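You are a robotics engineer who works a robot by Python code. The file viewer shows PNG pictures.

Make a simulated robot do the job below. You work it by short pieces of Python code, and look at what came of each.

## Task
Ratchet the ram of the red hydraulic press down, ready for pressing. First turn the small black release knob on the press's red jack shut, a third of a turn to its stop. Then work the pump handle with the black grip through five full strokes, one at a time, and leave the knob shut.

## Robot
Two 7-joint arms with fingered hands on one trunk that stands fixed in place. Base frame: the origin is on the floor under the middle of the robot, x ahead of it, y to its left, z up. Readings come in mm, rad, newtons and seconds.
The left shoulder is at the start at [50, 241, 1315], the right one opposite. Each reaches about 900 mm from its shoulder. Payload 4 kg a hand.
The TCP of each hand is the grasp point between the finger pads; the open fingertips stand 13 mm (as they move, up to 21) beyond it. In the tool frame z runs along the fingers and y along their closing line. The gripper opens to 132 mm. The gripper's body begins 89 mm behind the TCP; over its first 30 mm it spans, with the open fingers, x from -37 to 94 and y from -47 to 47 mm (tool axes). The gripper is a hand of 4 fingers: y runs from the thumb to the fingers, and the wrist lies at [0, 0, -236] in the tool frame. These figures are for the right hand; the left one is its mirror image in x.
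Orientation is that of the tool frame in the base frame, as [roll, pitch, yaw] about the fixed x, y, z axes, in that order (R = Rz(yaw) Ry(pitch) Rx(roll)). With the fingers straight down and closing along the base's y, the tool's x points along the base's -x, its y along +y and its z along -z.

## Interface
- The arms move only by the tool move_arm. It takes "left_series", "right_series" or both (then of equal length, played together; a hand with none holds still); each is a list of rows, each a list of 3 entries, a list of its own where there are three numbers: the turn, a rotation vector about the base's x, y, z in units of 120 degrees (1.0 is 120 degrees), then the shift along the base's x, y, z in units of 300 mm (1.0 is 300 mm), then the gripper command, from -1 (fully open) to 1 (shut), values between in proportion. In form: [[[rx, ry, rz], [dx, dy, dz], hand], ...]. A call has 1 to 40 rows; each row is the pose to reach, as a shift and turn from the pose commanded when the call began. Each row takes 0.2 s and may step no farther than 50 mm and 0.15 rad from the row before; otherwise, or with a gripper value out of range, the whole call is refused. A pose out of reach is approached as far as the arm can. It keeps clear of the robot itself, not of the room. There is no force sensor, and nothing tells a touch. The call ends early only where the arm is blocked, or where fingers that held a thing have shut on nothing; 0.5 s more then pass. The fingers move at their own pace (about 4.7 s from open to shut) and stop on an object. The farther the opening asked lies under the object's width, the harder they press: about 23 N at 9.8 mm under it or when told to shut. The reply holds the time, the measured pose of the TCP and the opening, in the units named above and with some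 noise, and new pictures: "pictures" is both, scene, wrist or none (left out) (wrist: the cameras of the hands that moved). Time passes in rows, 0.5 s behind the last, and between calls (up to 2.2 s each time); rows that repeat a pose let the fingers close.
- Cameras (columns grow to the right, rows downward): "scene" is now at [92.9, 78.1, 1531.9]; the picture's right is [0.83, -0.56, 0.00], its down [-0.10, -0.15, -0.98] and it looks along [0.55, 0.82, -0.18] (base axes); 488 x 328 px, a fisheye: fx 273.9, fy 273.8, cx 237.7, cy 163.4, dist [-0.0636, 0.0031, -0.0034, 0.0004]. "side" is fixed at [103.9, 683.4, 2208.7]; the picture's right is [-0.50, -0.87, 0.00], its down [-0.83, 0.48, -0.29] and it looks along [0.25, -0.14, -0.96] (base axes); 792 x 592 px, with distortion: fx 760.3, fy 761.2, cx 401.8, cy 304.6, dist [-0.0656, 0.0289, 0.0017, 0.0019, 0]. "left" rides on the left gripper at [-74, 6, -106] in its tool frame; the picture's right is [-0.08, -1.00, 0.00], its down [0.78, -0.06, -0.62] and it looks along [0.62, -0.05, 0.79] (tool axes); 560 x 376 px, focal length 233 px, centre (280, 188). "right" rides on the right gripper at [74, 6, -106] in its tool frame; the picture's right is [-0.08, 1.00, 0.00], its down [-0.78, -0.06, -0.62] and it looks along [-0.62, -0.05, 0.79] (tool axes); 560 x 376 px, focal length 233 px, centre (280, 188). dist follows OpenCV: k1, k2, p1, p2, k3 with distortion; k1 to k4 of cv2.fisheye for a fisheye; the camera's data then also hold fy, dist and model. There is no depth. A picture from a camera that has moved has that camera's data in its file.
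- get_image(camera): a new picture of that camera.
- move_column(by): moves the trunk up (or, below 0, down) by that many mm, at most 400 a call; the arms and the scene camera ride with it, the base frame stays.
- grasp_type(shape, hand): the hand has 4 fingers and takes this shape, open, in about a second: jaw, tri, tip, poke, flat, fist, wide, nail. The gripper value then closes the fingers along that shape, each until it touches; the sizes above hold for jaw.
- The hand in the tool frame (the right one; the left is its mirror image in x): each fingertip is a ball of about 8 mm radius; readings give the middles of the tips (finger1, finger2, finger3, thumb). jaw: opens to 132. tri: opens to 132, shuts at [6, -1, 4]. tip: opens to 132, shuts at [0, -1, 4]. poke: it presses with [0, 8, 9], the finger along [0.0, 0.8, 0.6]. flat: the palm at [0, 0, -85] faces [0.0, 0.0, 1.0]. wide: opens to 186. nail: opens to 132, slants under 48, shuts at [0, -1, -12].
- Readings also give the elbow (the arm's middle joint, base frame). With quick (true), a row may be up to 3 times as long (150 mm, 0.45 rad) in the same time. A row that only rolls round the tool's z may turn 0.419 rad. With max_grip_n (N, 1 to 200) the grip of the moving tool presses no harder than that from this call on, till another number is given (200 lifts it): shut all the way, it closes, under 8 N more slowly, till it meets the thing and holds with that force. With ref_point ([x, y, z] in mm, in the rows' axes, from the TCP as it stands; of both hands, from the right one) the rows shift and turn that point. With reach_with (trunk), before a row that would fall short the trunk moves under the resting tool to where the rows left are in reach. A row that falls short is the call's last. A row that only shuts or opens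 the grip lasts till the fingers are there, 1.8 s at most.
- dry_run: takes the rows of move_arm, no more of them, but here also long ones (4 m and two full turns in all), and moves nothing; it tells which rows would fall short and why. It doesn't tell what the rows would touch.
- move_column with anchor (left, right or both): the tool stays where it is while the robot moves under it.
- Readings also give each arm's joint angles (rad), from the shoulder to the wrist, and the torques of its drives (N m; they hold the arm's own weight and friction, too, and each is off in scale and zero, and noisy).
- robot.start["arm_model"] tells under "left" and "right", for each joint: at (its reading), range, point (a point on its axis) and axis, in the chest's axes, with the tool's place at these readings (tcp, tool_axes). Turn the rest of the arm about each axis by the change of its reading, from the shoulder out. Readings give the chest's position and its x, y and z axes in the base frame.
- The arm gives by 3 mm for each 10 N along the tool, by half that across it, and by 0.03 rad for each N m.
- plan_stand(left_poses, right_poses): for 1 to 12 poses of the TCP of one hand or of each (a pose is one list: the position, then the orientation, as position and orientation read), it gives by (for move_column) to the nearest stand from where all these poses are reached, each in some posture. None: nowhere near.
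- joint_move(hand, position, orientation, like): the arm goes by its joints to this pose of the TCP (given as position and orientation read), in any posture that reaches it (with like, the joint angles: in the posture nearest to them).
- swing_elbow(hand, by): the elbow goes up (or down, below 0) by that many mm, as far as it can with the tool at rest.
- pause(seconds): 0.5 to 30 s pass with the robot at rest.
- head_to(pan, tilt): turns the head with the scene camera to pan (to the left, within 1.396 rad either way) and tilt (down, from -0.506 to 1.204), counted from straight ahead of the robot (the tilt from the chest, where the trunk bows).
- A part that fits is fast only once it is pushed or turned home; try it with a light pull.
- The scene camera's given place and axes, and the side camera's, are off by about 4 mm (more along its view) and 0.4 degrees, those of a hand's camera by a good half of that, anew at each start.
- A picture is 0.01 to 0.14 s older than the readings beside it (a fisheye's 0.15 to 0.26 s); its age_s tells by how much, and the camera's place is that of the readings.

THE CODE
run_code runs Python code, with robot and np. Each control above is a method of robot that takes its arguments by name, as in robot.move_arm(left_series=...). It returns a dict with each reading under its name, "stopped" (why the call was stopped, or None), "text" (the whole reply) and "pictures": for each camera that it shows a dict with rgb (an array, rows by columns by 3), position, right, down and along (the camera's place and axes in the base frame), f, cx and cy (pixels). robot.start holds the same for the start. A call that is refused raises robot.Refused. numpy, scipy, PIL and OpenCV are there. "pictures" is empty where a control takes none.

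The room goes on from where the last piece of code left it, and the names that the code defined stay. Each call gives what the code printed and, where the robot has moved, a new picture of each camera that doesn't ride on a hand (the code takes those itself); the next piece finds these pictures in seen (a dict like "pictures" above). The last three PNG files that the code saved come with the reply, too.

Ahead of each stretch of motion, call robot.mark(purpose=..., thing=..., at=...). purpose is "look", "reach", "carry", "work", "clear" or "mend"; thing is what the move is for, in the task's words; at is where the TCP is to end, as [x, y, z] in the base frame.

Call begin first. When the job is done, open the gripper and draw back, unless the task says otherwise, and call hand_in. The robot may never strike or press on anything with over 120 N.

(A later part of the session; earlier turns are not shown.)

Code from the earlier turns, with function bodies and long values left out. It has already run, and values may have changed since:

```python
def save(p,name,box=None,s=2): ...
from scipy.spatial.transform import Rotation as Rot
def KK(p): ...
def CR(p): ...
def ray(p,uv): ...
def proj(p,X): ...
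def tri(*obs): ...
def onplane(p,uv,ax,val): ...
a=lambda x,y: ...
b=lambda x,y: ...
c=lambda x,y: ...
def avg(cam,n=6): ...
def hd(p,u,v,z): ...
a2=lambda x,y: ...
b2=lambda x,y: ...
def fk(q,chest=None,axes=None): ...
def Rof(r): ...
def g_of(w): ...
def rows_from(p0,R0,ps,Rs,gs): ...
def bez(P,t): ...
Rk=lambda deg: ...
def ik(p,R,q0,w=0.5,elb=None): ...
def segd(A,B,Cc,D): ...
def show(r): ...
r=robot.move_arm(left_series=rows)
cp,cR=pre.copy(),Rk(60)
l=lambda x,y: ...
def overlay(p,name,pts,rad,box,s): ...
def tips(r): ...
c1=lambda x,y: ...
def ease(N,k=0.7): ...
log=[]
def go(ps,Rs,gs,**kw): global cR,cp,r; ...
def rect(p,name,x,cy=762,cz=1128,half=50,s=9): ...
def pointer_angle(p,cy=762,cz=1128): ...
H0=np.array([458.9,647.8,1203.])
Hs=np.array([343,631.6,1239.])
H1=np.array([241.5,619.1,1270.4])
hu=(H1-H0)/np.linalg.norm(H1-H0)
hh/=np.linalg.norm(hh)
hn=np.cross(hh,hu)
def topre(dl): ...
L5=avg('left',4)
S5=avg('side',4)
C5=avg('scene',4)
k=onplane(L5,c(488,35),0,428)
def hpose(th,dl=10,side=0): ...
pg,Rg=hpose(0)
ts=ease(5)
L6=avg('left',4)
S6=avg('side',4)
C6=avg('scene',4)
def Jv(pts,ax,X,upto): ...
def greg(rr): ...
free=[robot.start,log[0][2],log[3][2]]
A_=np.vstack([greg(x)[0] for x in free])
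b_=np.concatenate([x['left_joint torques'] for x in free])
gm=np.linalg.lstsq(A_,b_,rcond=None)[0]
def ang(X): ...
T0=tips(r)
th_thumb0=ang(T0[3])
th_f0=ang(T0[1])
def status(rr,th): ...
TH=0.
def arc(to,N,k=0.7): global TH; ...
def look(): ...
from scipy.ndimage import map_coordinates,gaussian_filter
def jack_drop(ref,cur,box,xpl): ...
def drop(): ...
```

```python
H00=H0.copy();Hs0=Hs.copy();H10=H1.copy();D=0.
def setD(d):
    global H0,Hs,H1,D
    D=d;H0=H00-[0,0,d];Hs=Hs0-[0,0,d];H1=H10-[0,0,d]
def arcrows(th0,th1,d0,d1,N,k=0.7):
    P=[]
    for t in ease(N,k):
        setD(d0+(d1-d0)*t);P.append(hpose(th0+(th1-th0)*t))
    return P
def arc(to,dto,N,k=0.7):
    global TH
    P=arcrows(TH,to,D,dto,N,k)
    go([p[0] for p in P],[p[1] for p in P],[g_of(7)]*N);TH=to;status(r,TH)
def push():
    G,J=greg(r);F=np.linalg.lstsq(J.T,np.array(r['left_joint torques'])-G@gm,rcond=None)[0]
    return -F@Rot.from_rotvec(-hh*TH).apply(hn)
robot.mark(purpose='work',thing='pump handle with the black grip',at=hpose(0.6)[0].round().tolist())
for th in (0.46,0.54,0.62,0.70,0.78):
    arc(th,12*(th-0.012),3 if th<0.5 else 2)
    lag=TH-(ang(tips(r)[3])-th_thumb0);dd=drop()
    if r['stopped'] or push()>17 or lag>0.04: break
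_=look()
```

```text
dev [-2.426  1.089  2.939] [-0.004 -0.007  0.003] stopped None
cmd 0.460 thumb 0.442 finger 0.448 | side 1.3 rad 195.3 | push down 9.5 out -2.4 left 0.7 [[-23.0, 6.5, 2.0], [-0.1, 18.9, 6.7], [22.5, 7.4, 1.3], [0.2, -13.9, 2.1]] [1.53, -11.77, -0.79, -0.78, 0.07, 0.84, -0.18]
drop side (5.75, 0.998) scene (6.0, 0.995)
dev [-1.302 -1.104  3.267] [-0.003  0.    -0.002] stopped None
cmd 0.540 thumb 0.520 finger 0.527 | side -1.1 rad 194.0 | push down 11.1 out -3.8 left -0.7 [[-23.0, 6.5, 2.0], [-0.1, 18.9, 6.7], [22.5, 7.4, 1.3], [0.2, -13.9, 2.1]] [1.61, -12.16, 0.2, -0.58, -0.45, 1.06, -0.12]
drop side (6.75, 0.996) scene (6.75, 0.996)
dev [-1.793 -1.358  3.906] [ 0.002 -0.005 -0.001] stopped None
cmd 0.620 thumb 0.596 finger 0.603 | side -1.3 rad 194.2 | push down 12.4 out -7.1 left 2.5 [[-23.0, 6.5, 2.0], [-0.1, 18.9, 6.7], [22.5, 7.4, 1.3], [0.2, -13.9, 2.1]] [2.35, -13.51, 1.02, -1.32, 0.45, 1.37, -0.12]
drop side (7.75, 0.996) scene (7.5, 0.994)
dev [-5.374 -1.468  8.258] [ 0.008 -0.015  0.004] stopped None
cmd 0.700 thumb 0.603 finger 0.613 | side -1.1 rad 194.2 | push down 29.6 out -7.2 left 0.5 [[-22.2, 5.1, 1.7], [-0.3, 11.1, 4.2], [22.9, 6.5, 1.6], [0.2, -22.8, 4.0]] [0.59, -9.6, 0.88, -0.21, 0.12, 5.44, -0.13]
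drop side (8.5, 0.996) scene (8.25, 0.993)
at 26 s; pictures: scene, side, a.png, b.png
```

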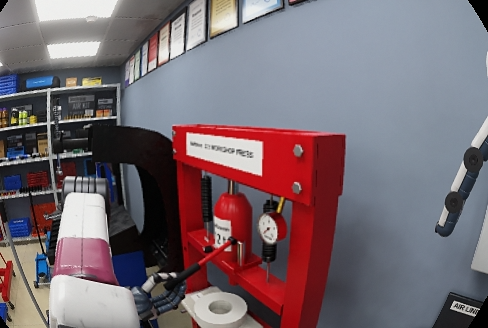

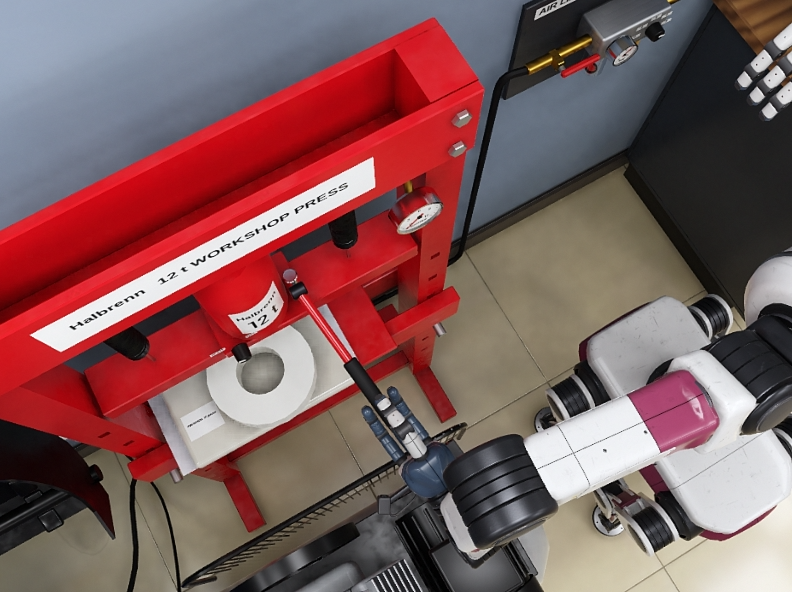

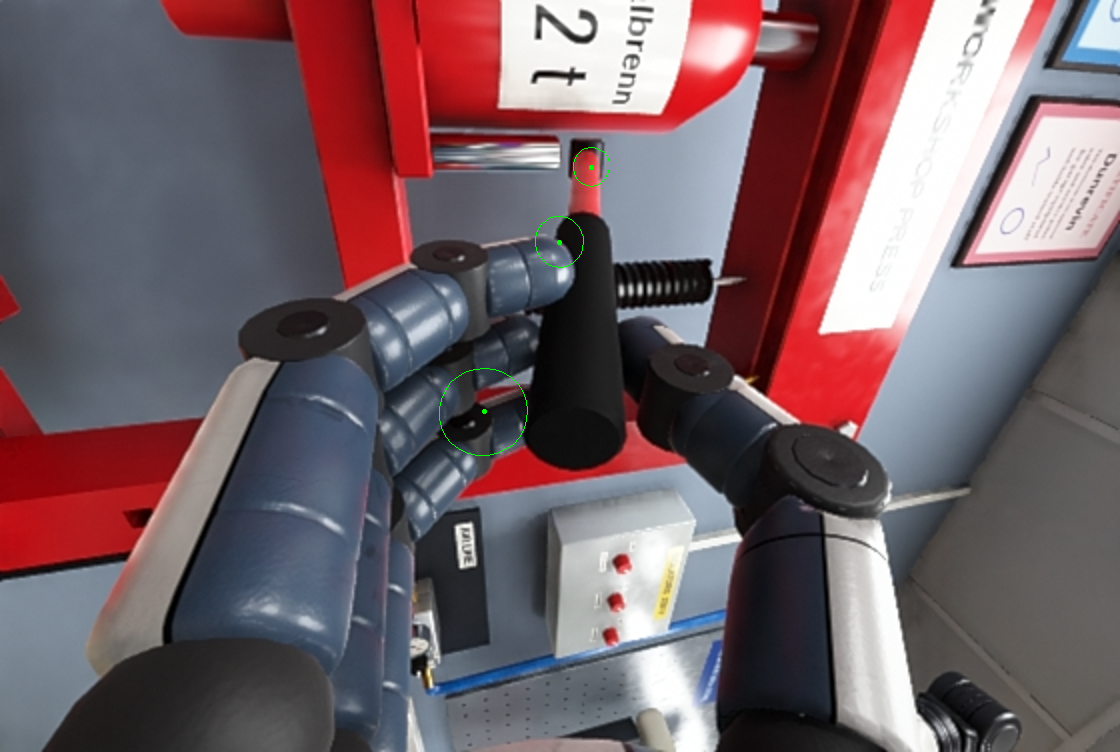

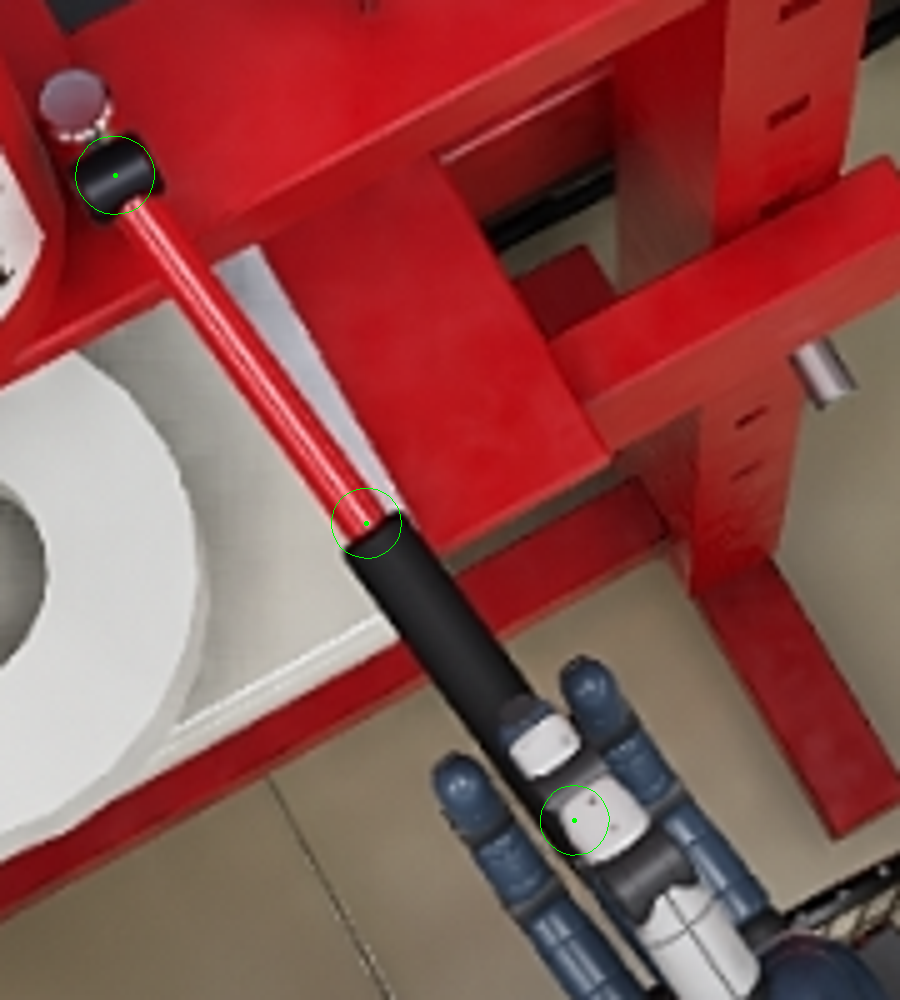

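```python
robot.mark(purpose='work',thing='pump handle with the black grip',at=hpose(0)[0].round().tolist())
arc(-0.01,8.0,9);drop()
Lt,St=look()
def handle_angle(Cx,d):
    # fit of the handle's angle in the scene picture, against its look at rest
    s=np.linspace(30,150,50);o=np.linspace(-4,4,5)
    B=np.array([hu*si+hn*oi for si in s for oi in o]);best=[]
    Cx=dict(Cx);return B
Cx=avg('scene',3);overlay(Cx,'c.png',[H0,Hs],[11,10],(160,190,280,290),8)
```

```text
dev [-0.098 -2.011  1.336] [-0.002  0.    -0.002] stopped None
cmd -0.010 thumb -0.012 finger -0.007 | side -2.2 rad 194.2 | push down -3.9 out 0.4 left 2.8 [[-22.2, 5.1, 1.7], [-0.3, 19.8, 6.4], [23.0, 7.2, 2.2], [0.2, -12.8, 2.0]] [7.72, -10.25, -4.44, -4.64, 1.65, -1.27, -0.1]
drop side (7.75, 0.996) scene (7.75, 0.997)
at 28 s; pictures: scene, side, a.png, b.png, c.png
```

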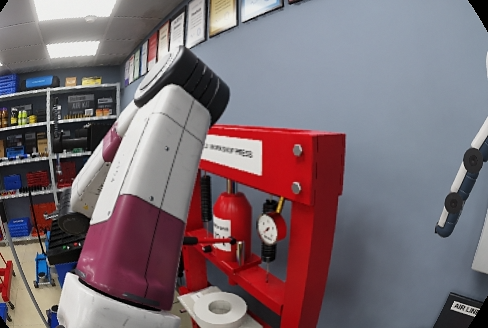

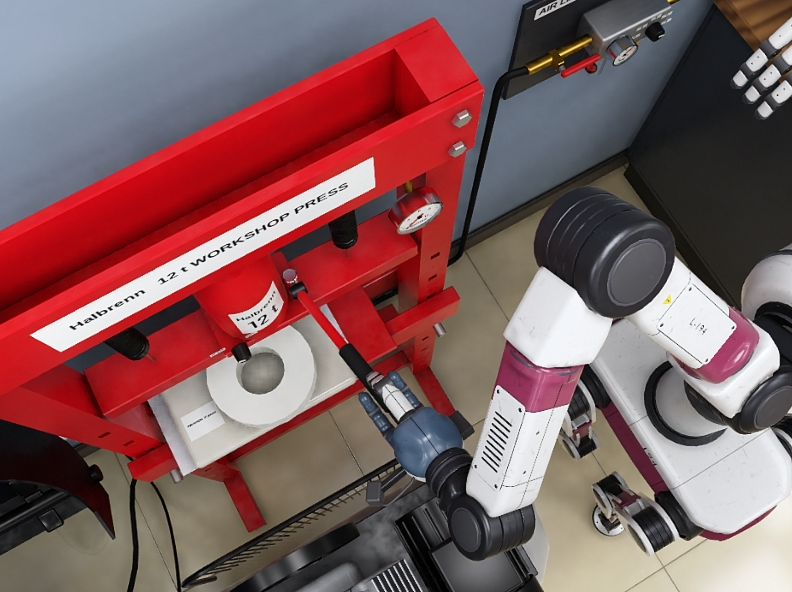

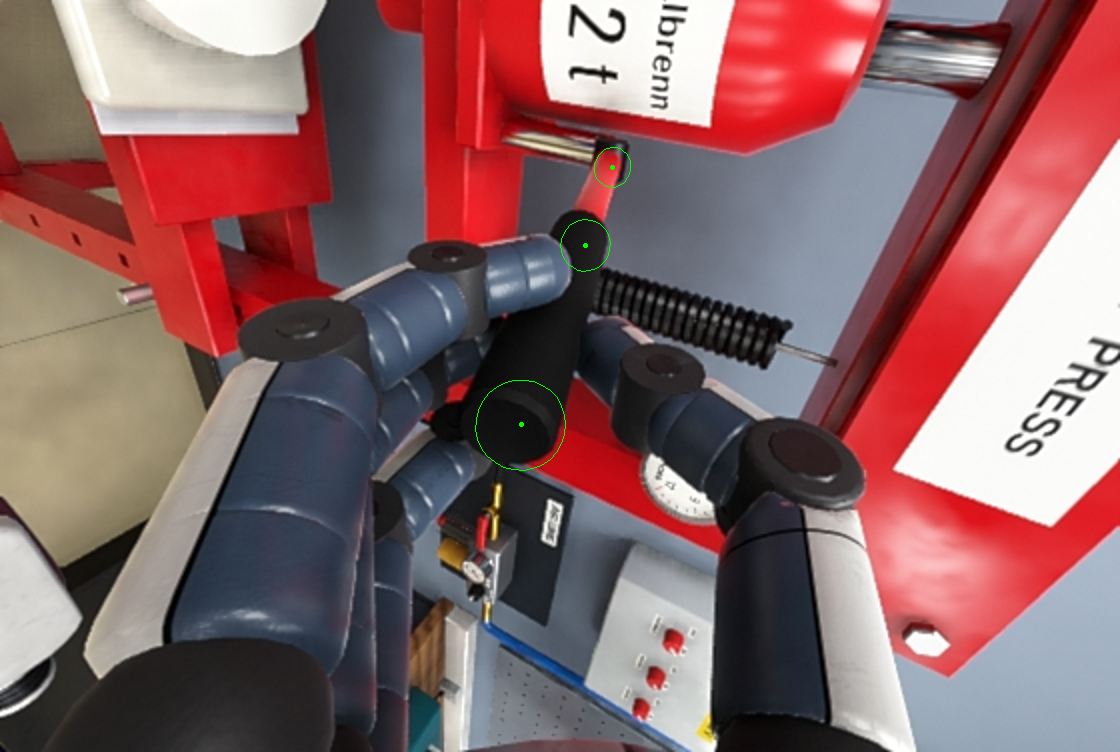

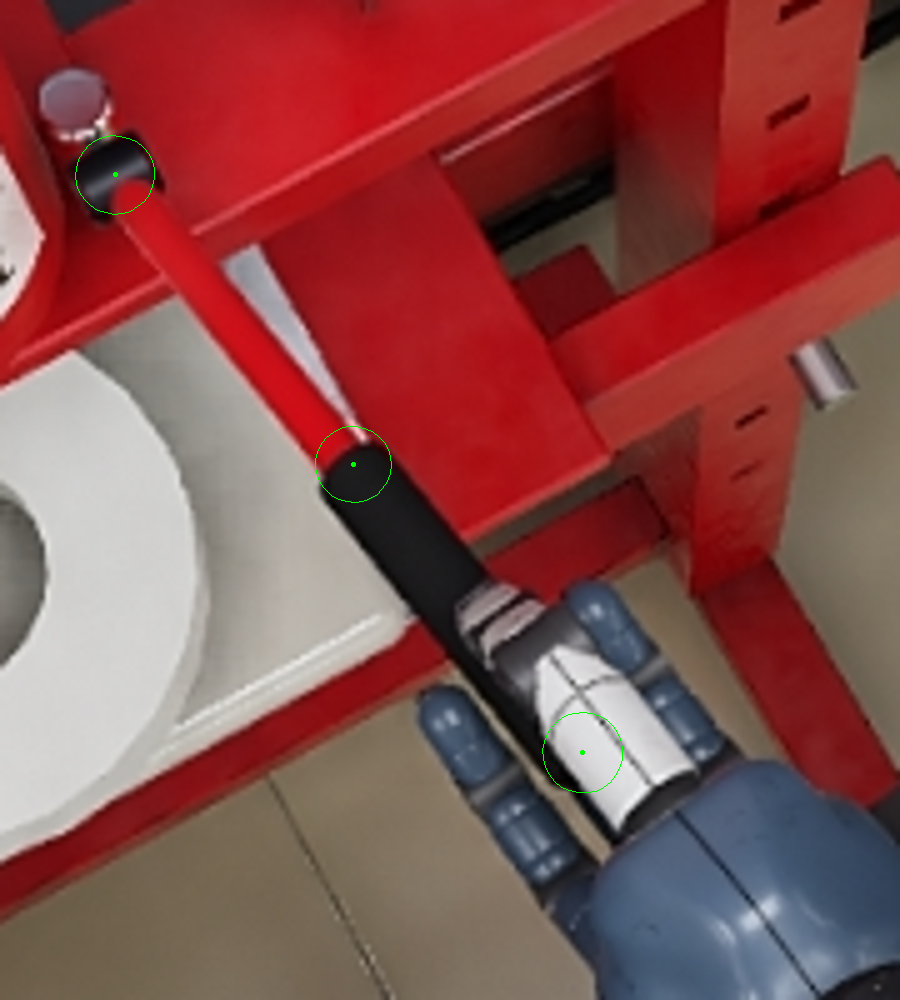

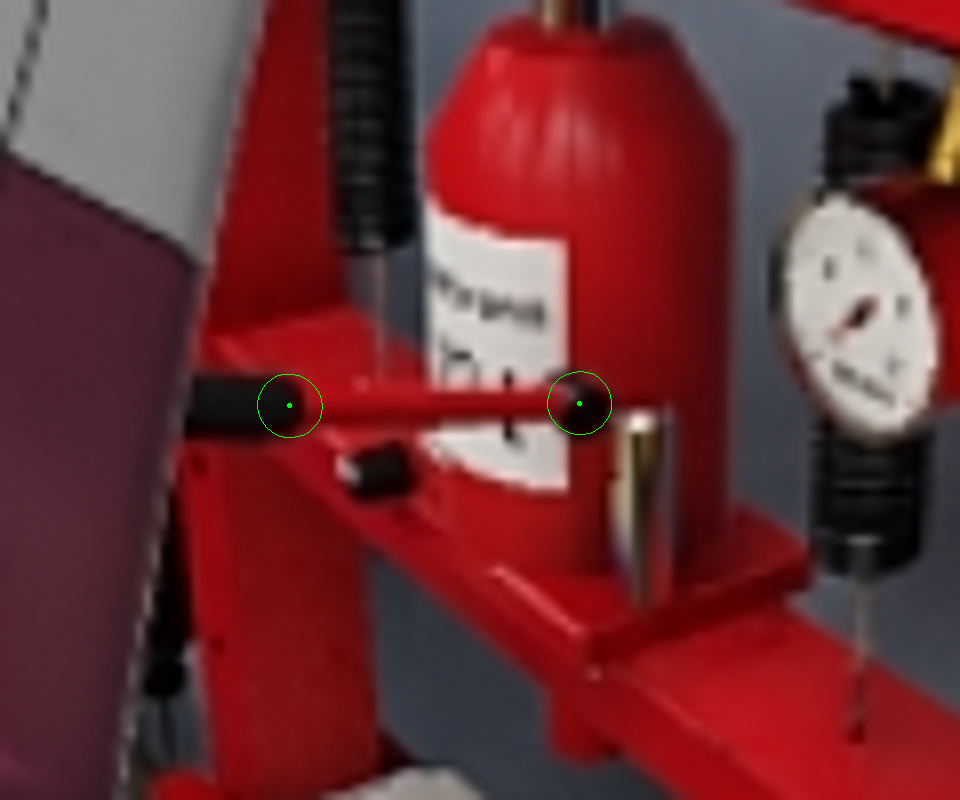

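```python
def endpos(th,d):
    d0=D;setD(d);p=hpose(th)[0];setD(d0);return p.round().tolist()
def stroke(n):
    print('--- stroke',n)
    robot.mark(purpose='work',thing='pump handle with the black grip',at=endpos(0.645,8.*n))
    arc(0.645,8.*n,8);d1=drop();ok=r['stopped'] is None
    print(r['left_joint angles'],r['left_elbow'])
    if not ok: return False
    robot.mark(purpose='work',thing='pump handle with the black grip',at=endpos(-0.008,8.*n))
    arc(-0.008,8.*n,8);d2=drop()
    return r['stopped'] is None and abs(d2-8*n)<1.5
print(stroke(2));_=look()
```

```text
--- stroke 2
dev [-4.448 -1.163  5.778] [ 0.007 -0.004 -0.002] stopped None
cmd 0.645 thumb 0.589 finger 0.591 | side -0.1 rad 194.3 | push down 12.9 out -7.6 left 4.6 [[-22.7, 7.5, 3.3], [-0.2, 14.5, 6.3], [23.2, 7.6, 3.0], [-0.6, -17.7, 3.8]] [2.51, -13.85, 1.05, -1.72, 1.09, 1.39, -0.14]
drop side (15.5, 0.995) scene (15.0, 0.995)
[2.71, 1.208, -1.306, 1.951, 1.787, -1.934, -0.012] [96.1, 574.7, 1400.5]
dev [-0.976 -1.095  1.711] [-0.004  0.005  0.003] stopped None
cmd -0.008 thumb -0.010 finger -0.003 | side -0.2 rad 194.3 | push down -5.0 out -1.4 left 6.8 [[-23.3, 8.4, 3.2], [0.7, 20.1, 7.7], [22.6, 8.7, 2.9], [-0.7, -12.8, 2.6]] [7.47, -11.09, -4.93, -5.46, 2.82, -0.65, -0.16]
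drop side (15.25, 0.995) scene (15.5, 0.995)
True
at 32 s; pictures: scene, side, a.png, b.png
```

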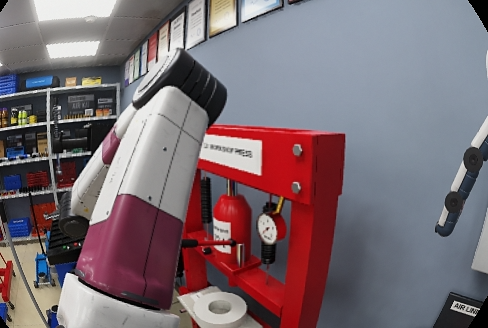

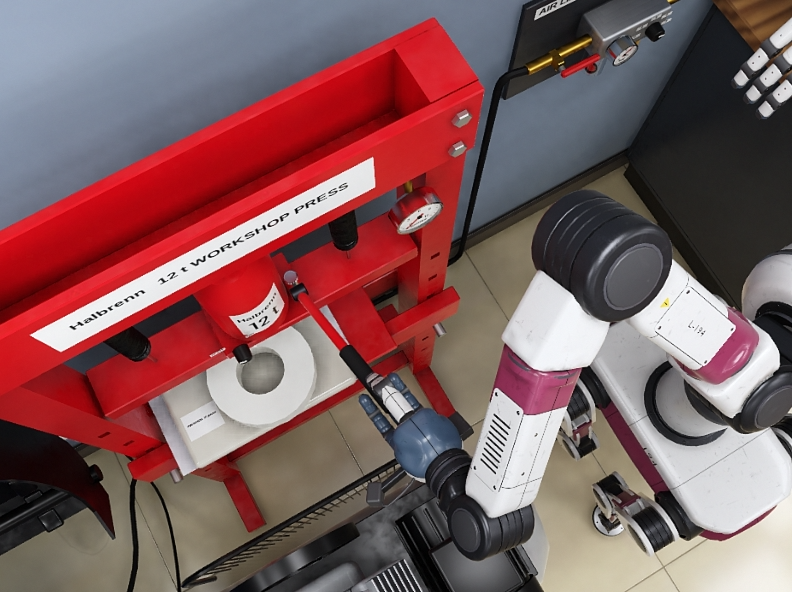

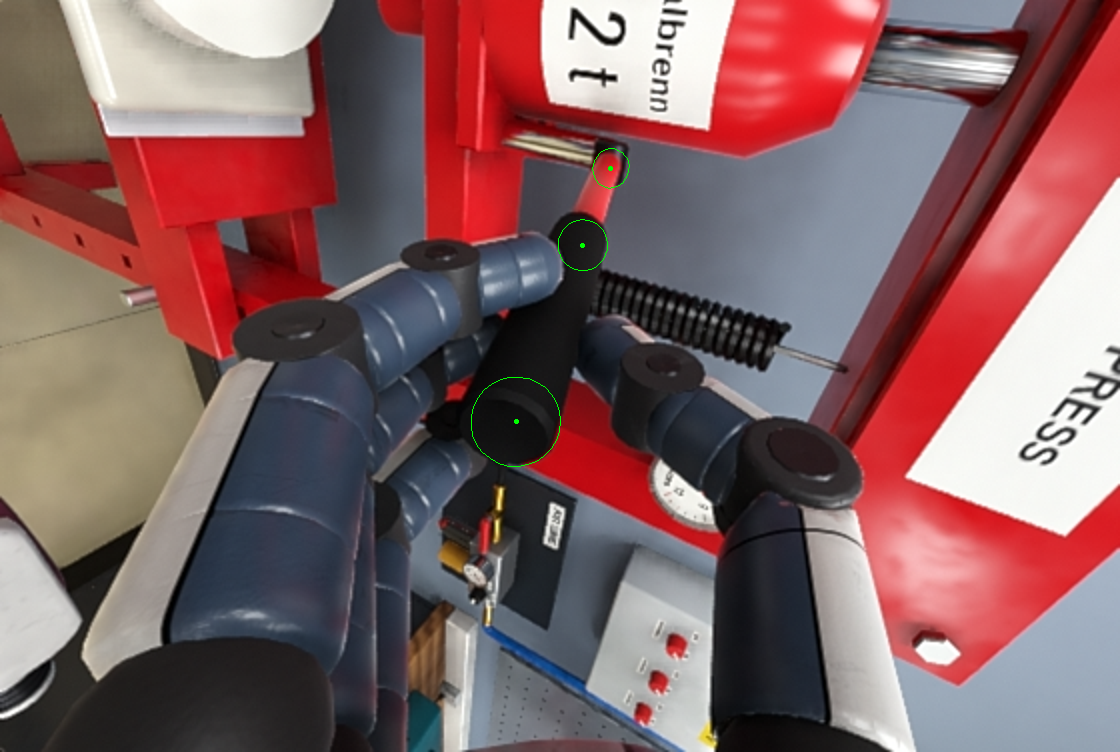

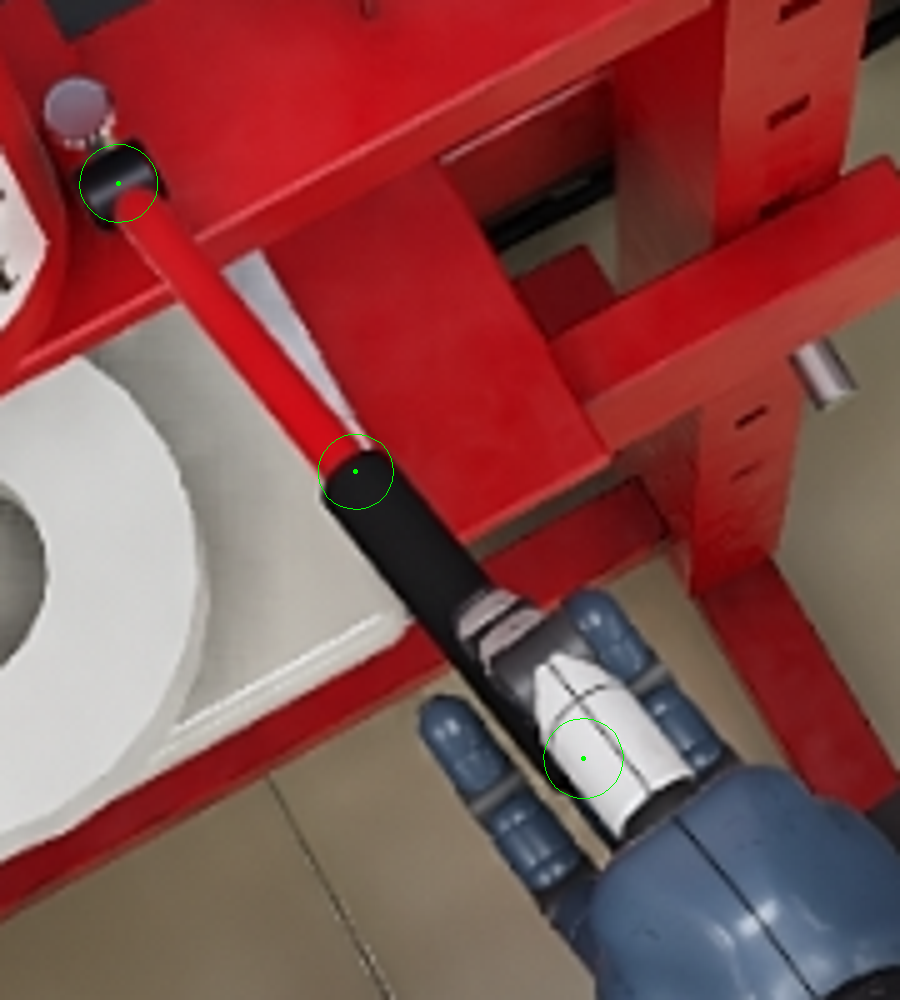

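```python
d0=D;P=[]
for n in (3,4,5): P+=arcrows(-0.008,0.67,7.8*(n-1),7.8*n,6)+arcrows(0.67,-0.008,7.8*n,7.8*n,6)
setD(d0)
tx=robot.dry_run(left_series=rows_from(cp,cR,[p[0] for p in P],[p[1] for p in P],[g_of(7)]*len(P)))['text'];print(tx)
def stroke(n,bot=0.67):
    print('--- stroke',n);d=7.8*n
    robot.mark(purpose='work',thing='pump handle with the black grip',at=endpos(bot,d))
    arc(bot,d,9);d1=drop();ok=r['stopped'] is None
    print(r['left_joint angles'],r['left_elbow'])
    if not ok or ang(tips(r)[3])-th_thumb0<0.58: return False
    robot.mark(purpose='work',thing='pump handle with the black grip',at=endpos(-0.008,d))
    arc(-0.008,d,8);d2=drop()
    return r['stopped'] is None and abs(d2-d)<1.5
if 'every row is in reach' in tx: print(stroke(3));_=look()
```

```text
every row is in reach
left fingertips at the last pose, as now bent (base frame): [[270.0, 646.0, 1218.0], [271.0, 623.0, 1206.0], [276.0, 601.0, 1218.0], [282.0, 625.0, 1237.0]]
--- stroke 3
dev [-5.019 -2.083  5.206] [ 0.007 -0.011  0.007] stopped None
cmd 0.670 thumb 0.603 finger 0.610 | side -1.6 rad 194.6 | push down 15.6 out -4.1 left 3.0 [[-23.1, 6.7, 3.6], [-0.1, 13.1, 5.8], [22.7, 7.1, 3.2], [0.1, -20.2, 4.2]] [0.93, -12.92, 0.18, -0.7, 0.74, 2.52, -0.16]
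drop side (23.5, 0.995) scene (23.25, 0.993)
[2.716, 1.264, -1.279, 1.915, 1.782, -1.932, -0.035] [89.0, 578.7, 1377.4]
dev [ 1.624 -0.395  1.311] [0.001 0.005 0.001] stopped None
cmd -0.008 thumb -0.018 finger -0.007 | side -0.8 rad 191.5 | push down -3.9 out -4.9 left 5.7 [[-23.0, 8.0, 2.9], [0.2, 19.7, 6.4], [23.5, 7.4, 3.2], [0.2, -13.6, 2.8]] [7.22, -11.09, -3.55, -5.55, 2.27, -1.07, -0.07]
drop side (23.25, 0.994) scene (23.0, 0.996)
True
at 37 s; pictures: scene, side, a.png, b.png
```

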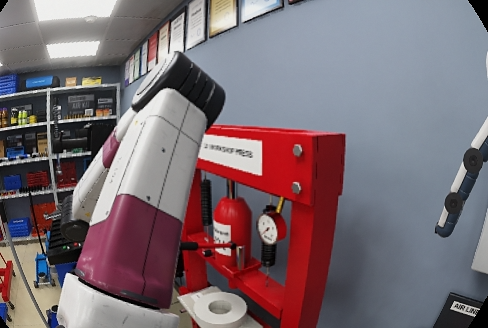

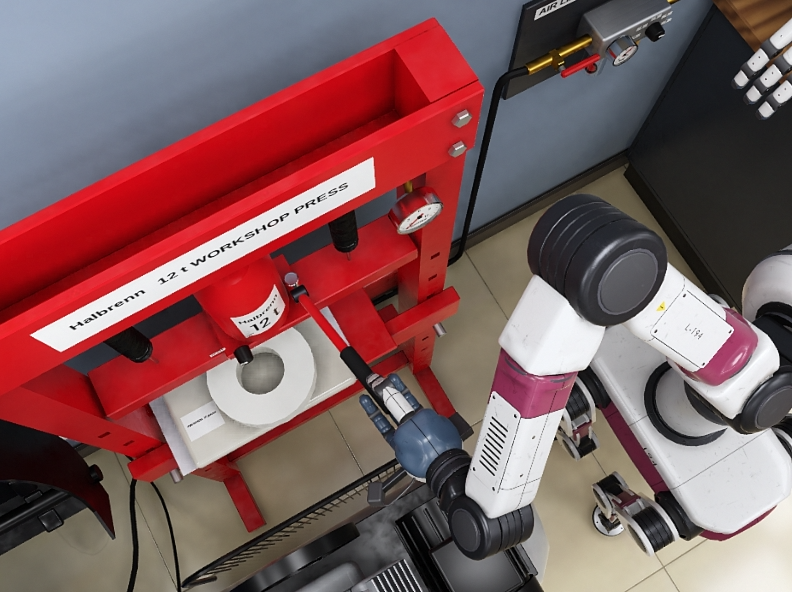

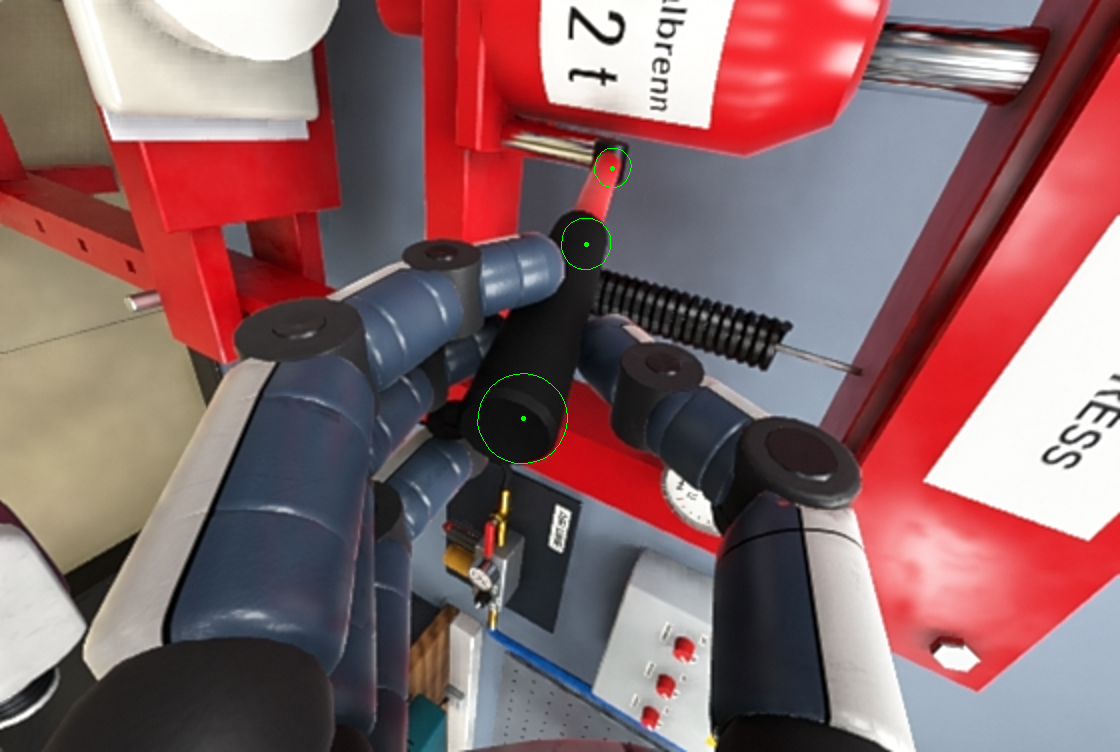

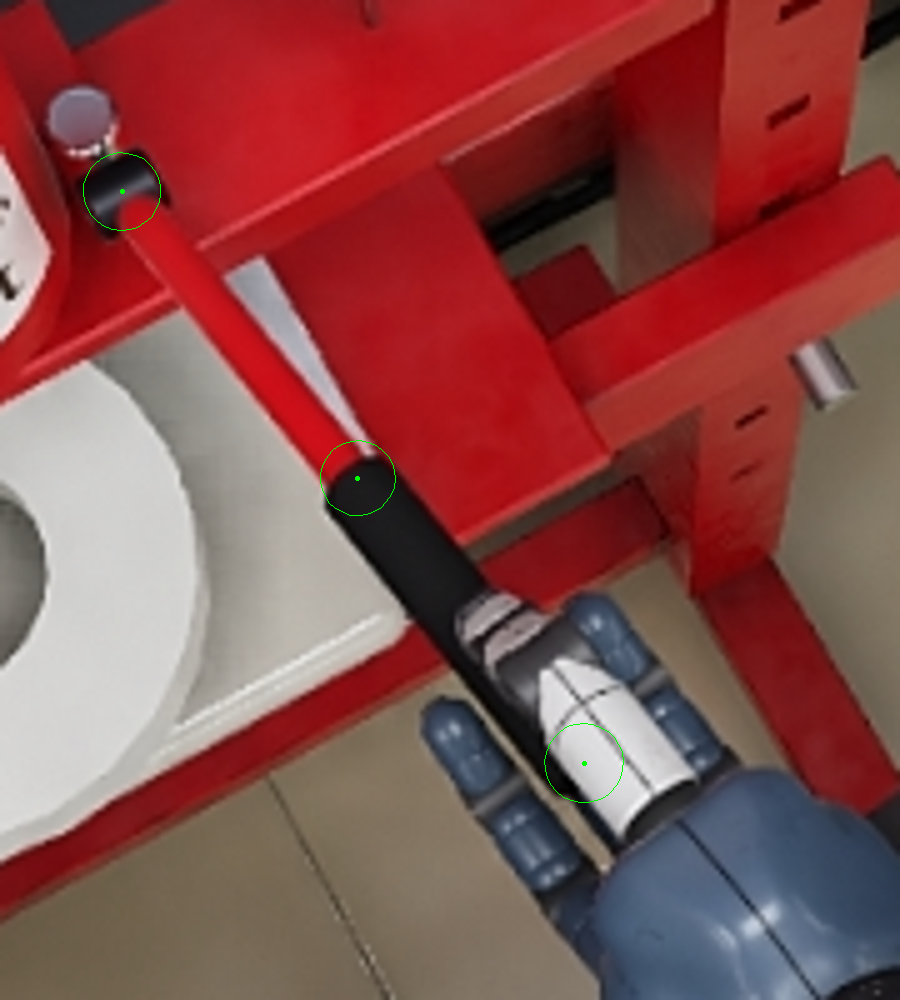

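```python
ok=stroke(4);print(ok)
if ok: print(stroke(5))
_=look()
```

```text
--- stroke 4
dev [-4.319 -1.083  5.906] [ 0.008 -0.01   0.003] stopped None
cmd 0.670 thumb 0.601 finger 0.614 | side -0.6 rad 195.1 | push down 17.7 out -5.6 left 8.2 [[-23.4, 6.7, 2.8], [0.0, 14.4, 4.7], [23.0, 7.0, 1.9], [-0.1, -20.1, 2.7]] [0.9, -13.39, -0.08, -1.84, 1.97, 3.0, -0.11]
drop side (31.5, 0.994) scene (31.0, 0.995)
[2.698, 1.29, -1.255, 1.887, 1.777, -1.925, -0.037] [87.8, 579.2, 1372.2]
dev [ 1.424 -0.895  0.111] [-0.     0.002 -0.004] stopped None
cmd -0.008 thumb -0.013 finger -0.007 | side -1.0 rad 190.8 | push down -1.8 out -2.7 left 4.9 [[-23.4, 6.7, 2.8], [0.1, 18.8, 5.1], [23.8, 7.0, 3.2], [-0.1, -13.9, 3.2]] [7.0, -10.2, -3.84, -4.58, 1.86, -0.69, -0.07]
drop side (31.0, 0.994) scene (30.75, 0.996)
True
--- stroke 5
dev [-4.319 -2.483  5.606] [ 0.001 -0.008 -0.   ] stopped None
cmd 0.670 thumb 0.609 finger 0.615 | side -1.9 rad 194.7 | push down 11.9 out -4.7 left 7.1 [[-22.4, 8.2, 2.5], [-0.5, 14.4, 5.1], [22.7, 7.9, 3.4], [0.0, -18.7, 3.4]] [1.72, -14.3, 0.1, -1.73, 1.78, 1.52, -0.09]
drop side (39.0, 0.993) scene (38.5, 0.996)
[2.698, 1.309, -1.25, 1.876, 1.772, -1.92, -0.04] [86.0, 582.4, 1368.5]
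dev [-0.076 -1.595  1.711] [-0.     0.001 -0.004] stopped None
cmd -0.008 thumb -0.015 finger -0.007 | side -2.0 rad 194.0 | push down -6.2 out 2.5 left 6.7 [[-22.4, 8.2, 2.5], [-0.4, 19.6, 7.3], [22.7, 7.9, 3.4], [0.4, -13.4, 2.2]] [8.22, -11.27, -5.86, -5.15, 2.64, -0.85, -0.09]
drop side (38.75, 0.992) scene (38.0, 0.995)
True
at 46 s; pictures: scene, side, a.png, b.png
```

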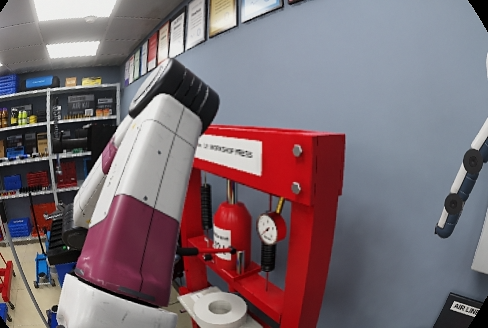

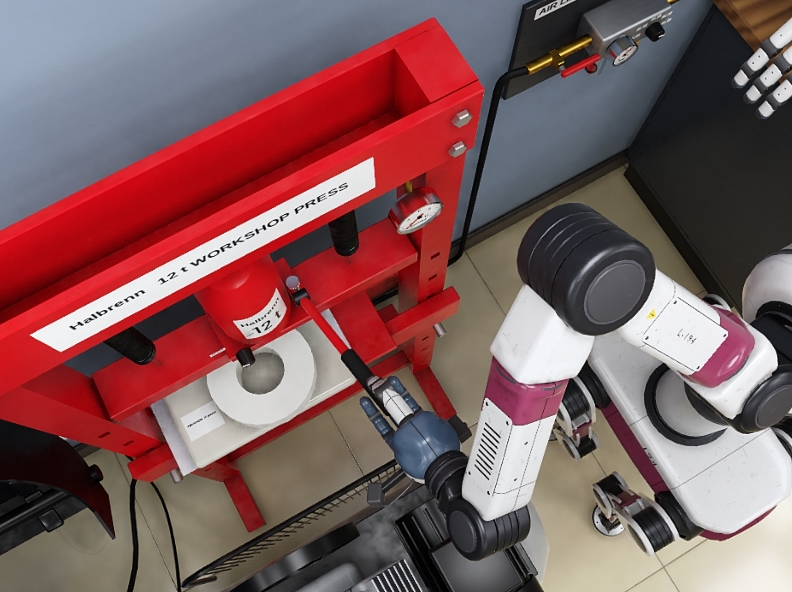

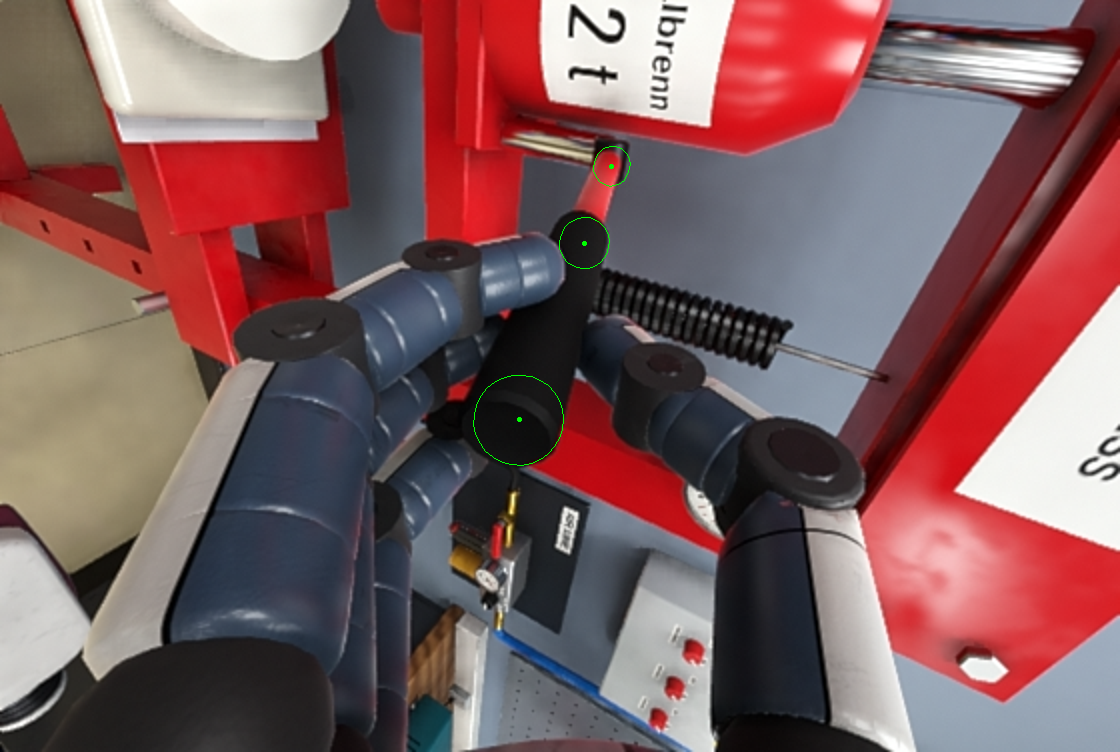

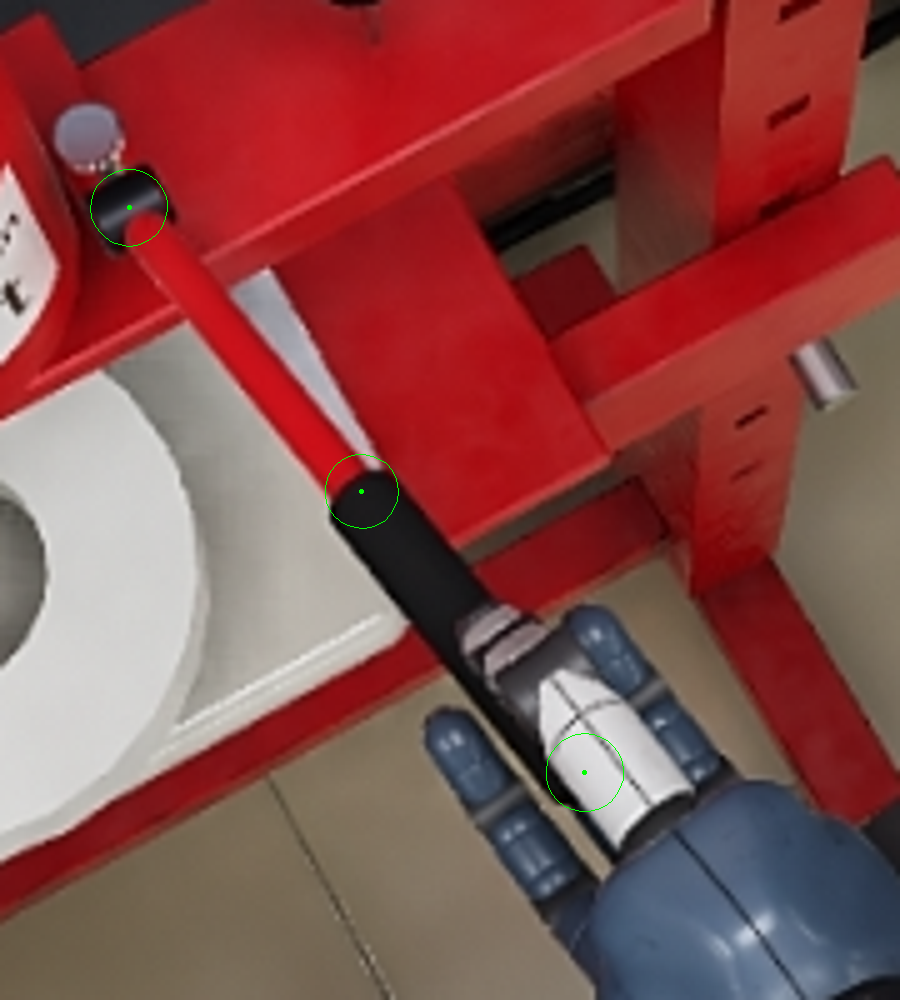

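```python
s0=cp.copy();e0=s0+hu*125+hh*85
ts=ease(9)
ps=[s0]+[bez([s0,s0+hu*65+hh*20,e0],t) for t in ts];Rs=[cR]*10;gs=[g_of(56)]+[g_of(56+76*(i+1)/9) for i in range(9)]
tx=robot.dry_run(left_series=rows_from(cp,cR,ps,Rs,gs))['text'];print(tx)
if 'every row is in reach' in tx:
    robot.mark(purpose='clear',thing='pump handle with the black grip',at=e0.round().tolist())
    go(ps,Rs,gs);show(r);drop()
    L9=avg('left',6);save(L9,'a.png',None,2)
    rect(L9,'b.png',428,762,1105,half=60,s=7)
    print(pointer_angle(L9,767,1087))
```

```text
every row is in reach
left fingertips at the last pose, as now bent (base frame): [[140.0, 715.0, 1255.0], [141.0, 692.0, 1242.0], [146.0, 669.0, 1255.0], [153.0, 693.0, 1274.0]]
dev [-0.196 -0.026  1.686] [ 0.001 -0.001 -0.002] stopped None
stopped None
clock 49.1
left_position [143.5, 691.9, 1263.7]
left_orientation [-2.05, 0.001, -1.442]
left_grip_width 131.5
left_fingertips [[-22.4, 74.7, 5.2], [0.2, 74.3, 4.7], [23.1, 74.1, 4.6], [0.5, -75.9, 3.6]]
left_joint angles [2.688, 0.719, -1.953, 1.864, 1.543, -1.85, 0.621]
left_joint torques [1.78, -14.24, -3.76, -3.28, 0.62, -0.66, -0.12]
left_elbow [145.9, 488.8, 1535.5]
chest position [30.8, -0.2, 1315.7]
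drop side (38.75, 0.993) scene (38.25, 0.995)
(np.float64(-56.6), array([ 4.4, 12.1]))
at 49 s; pictures: scene, side, a.png, b.png
```

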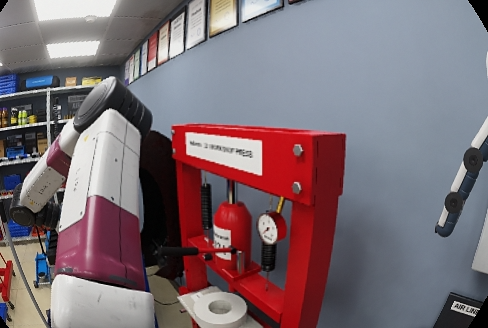

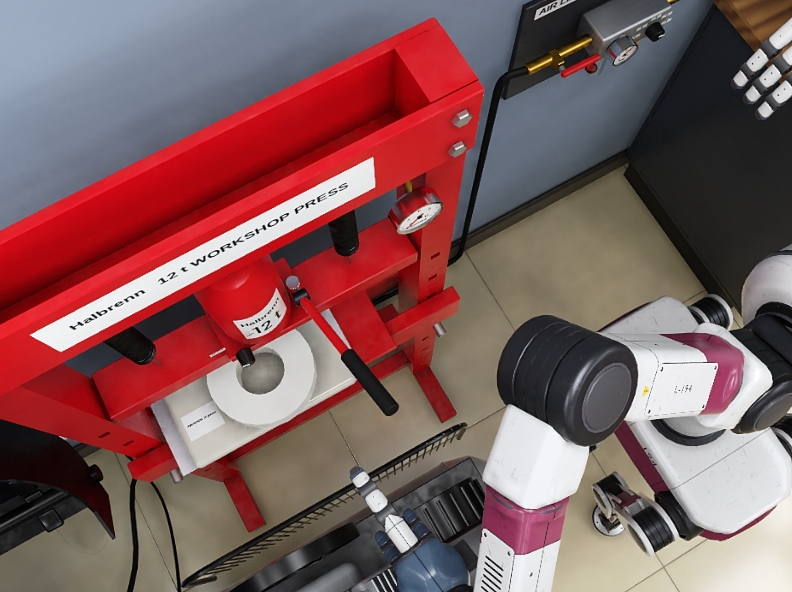

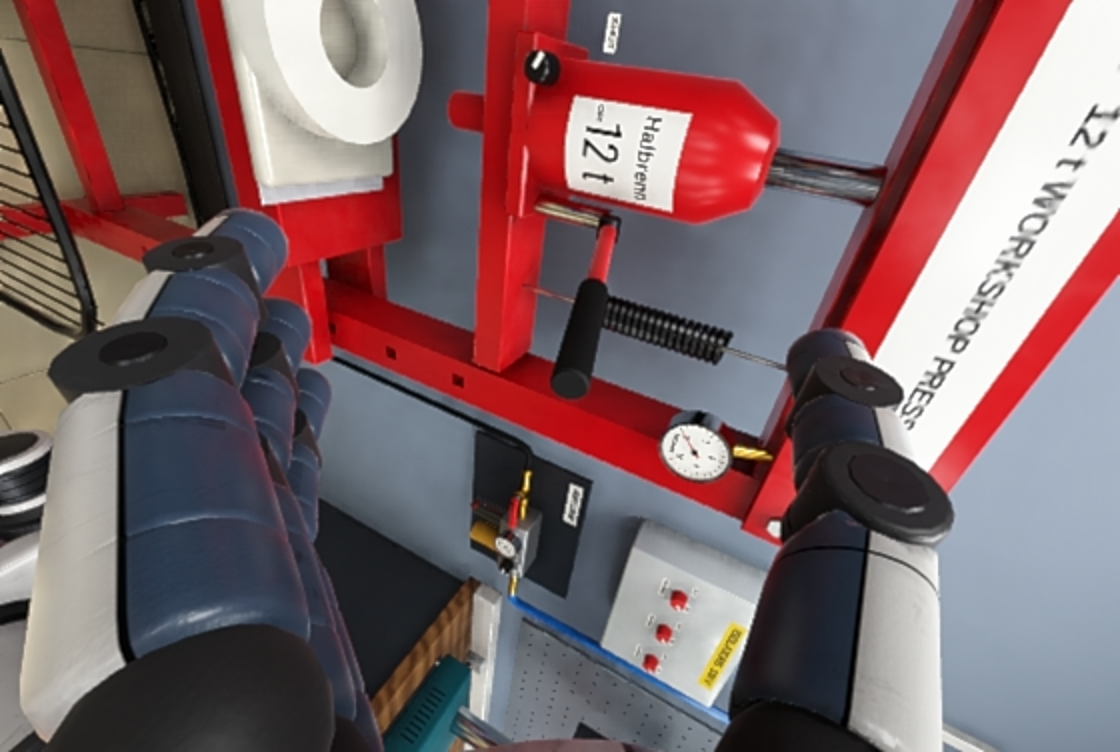

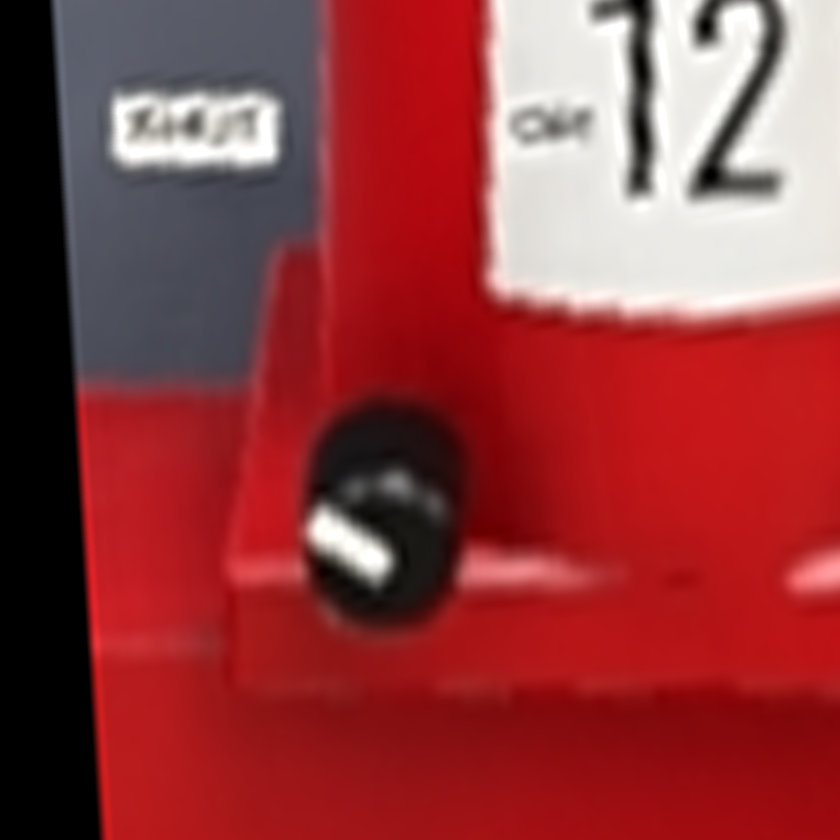

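Request:
hand_in()

```text
Handed in.
```

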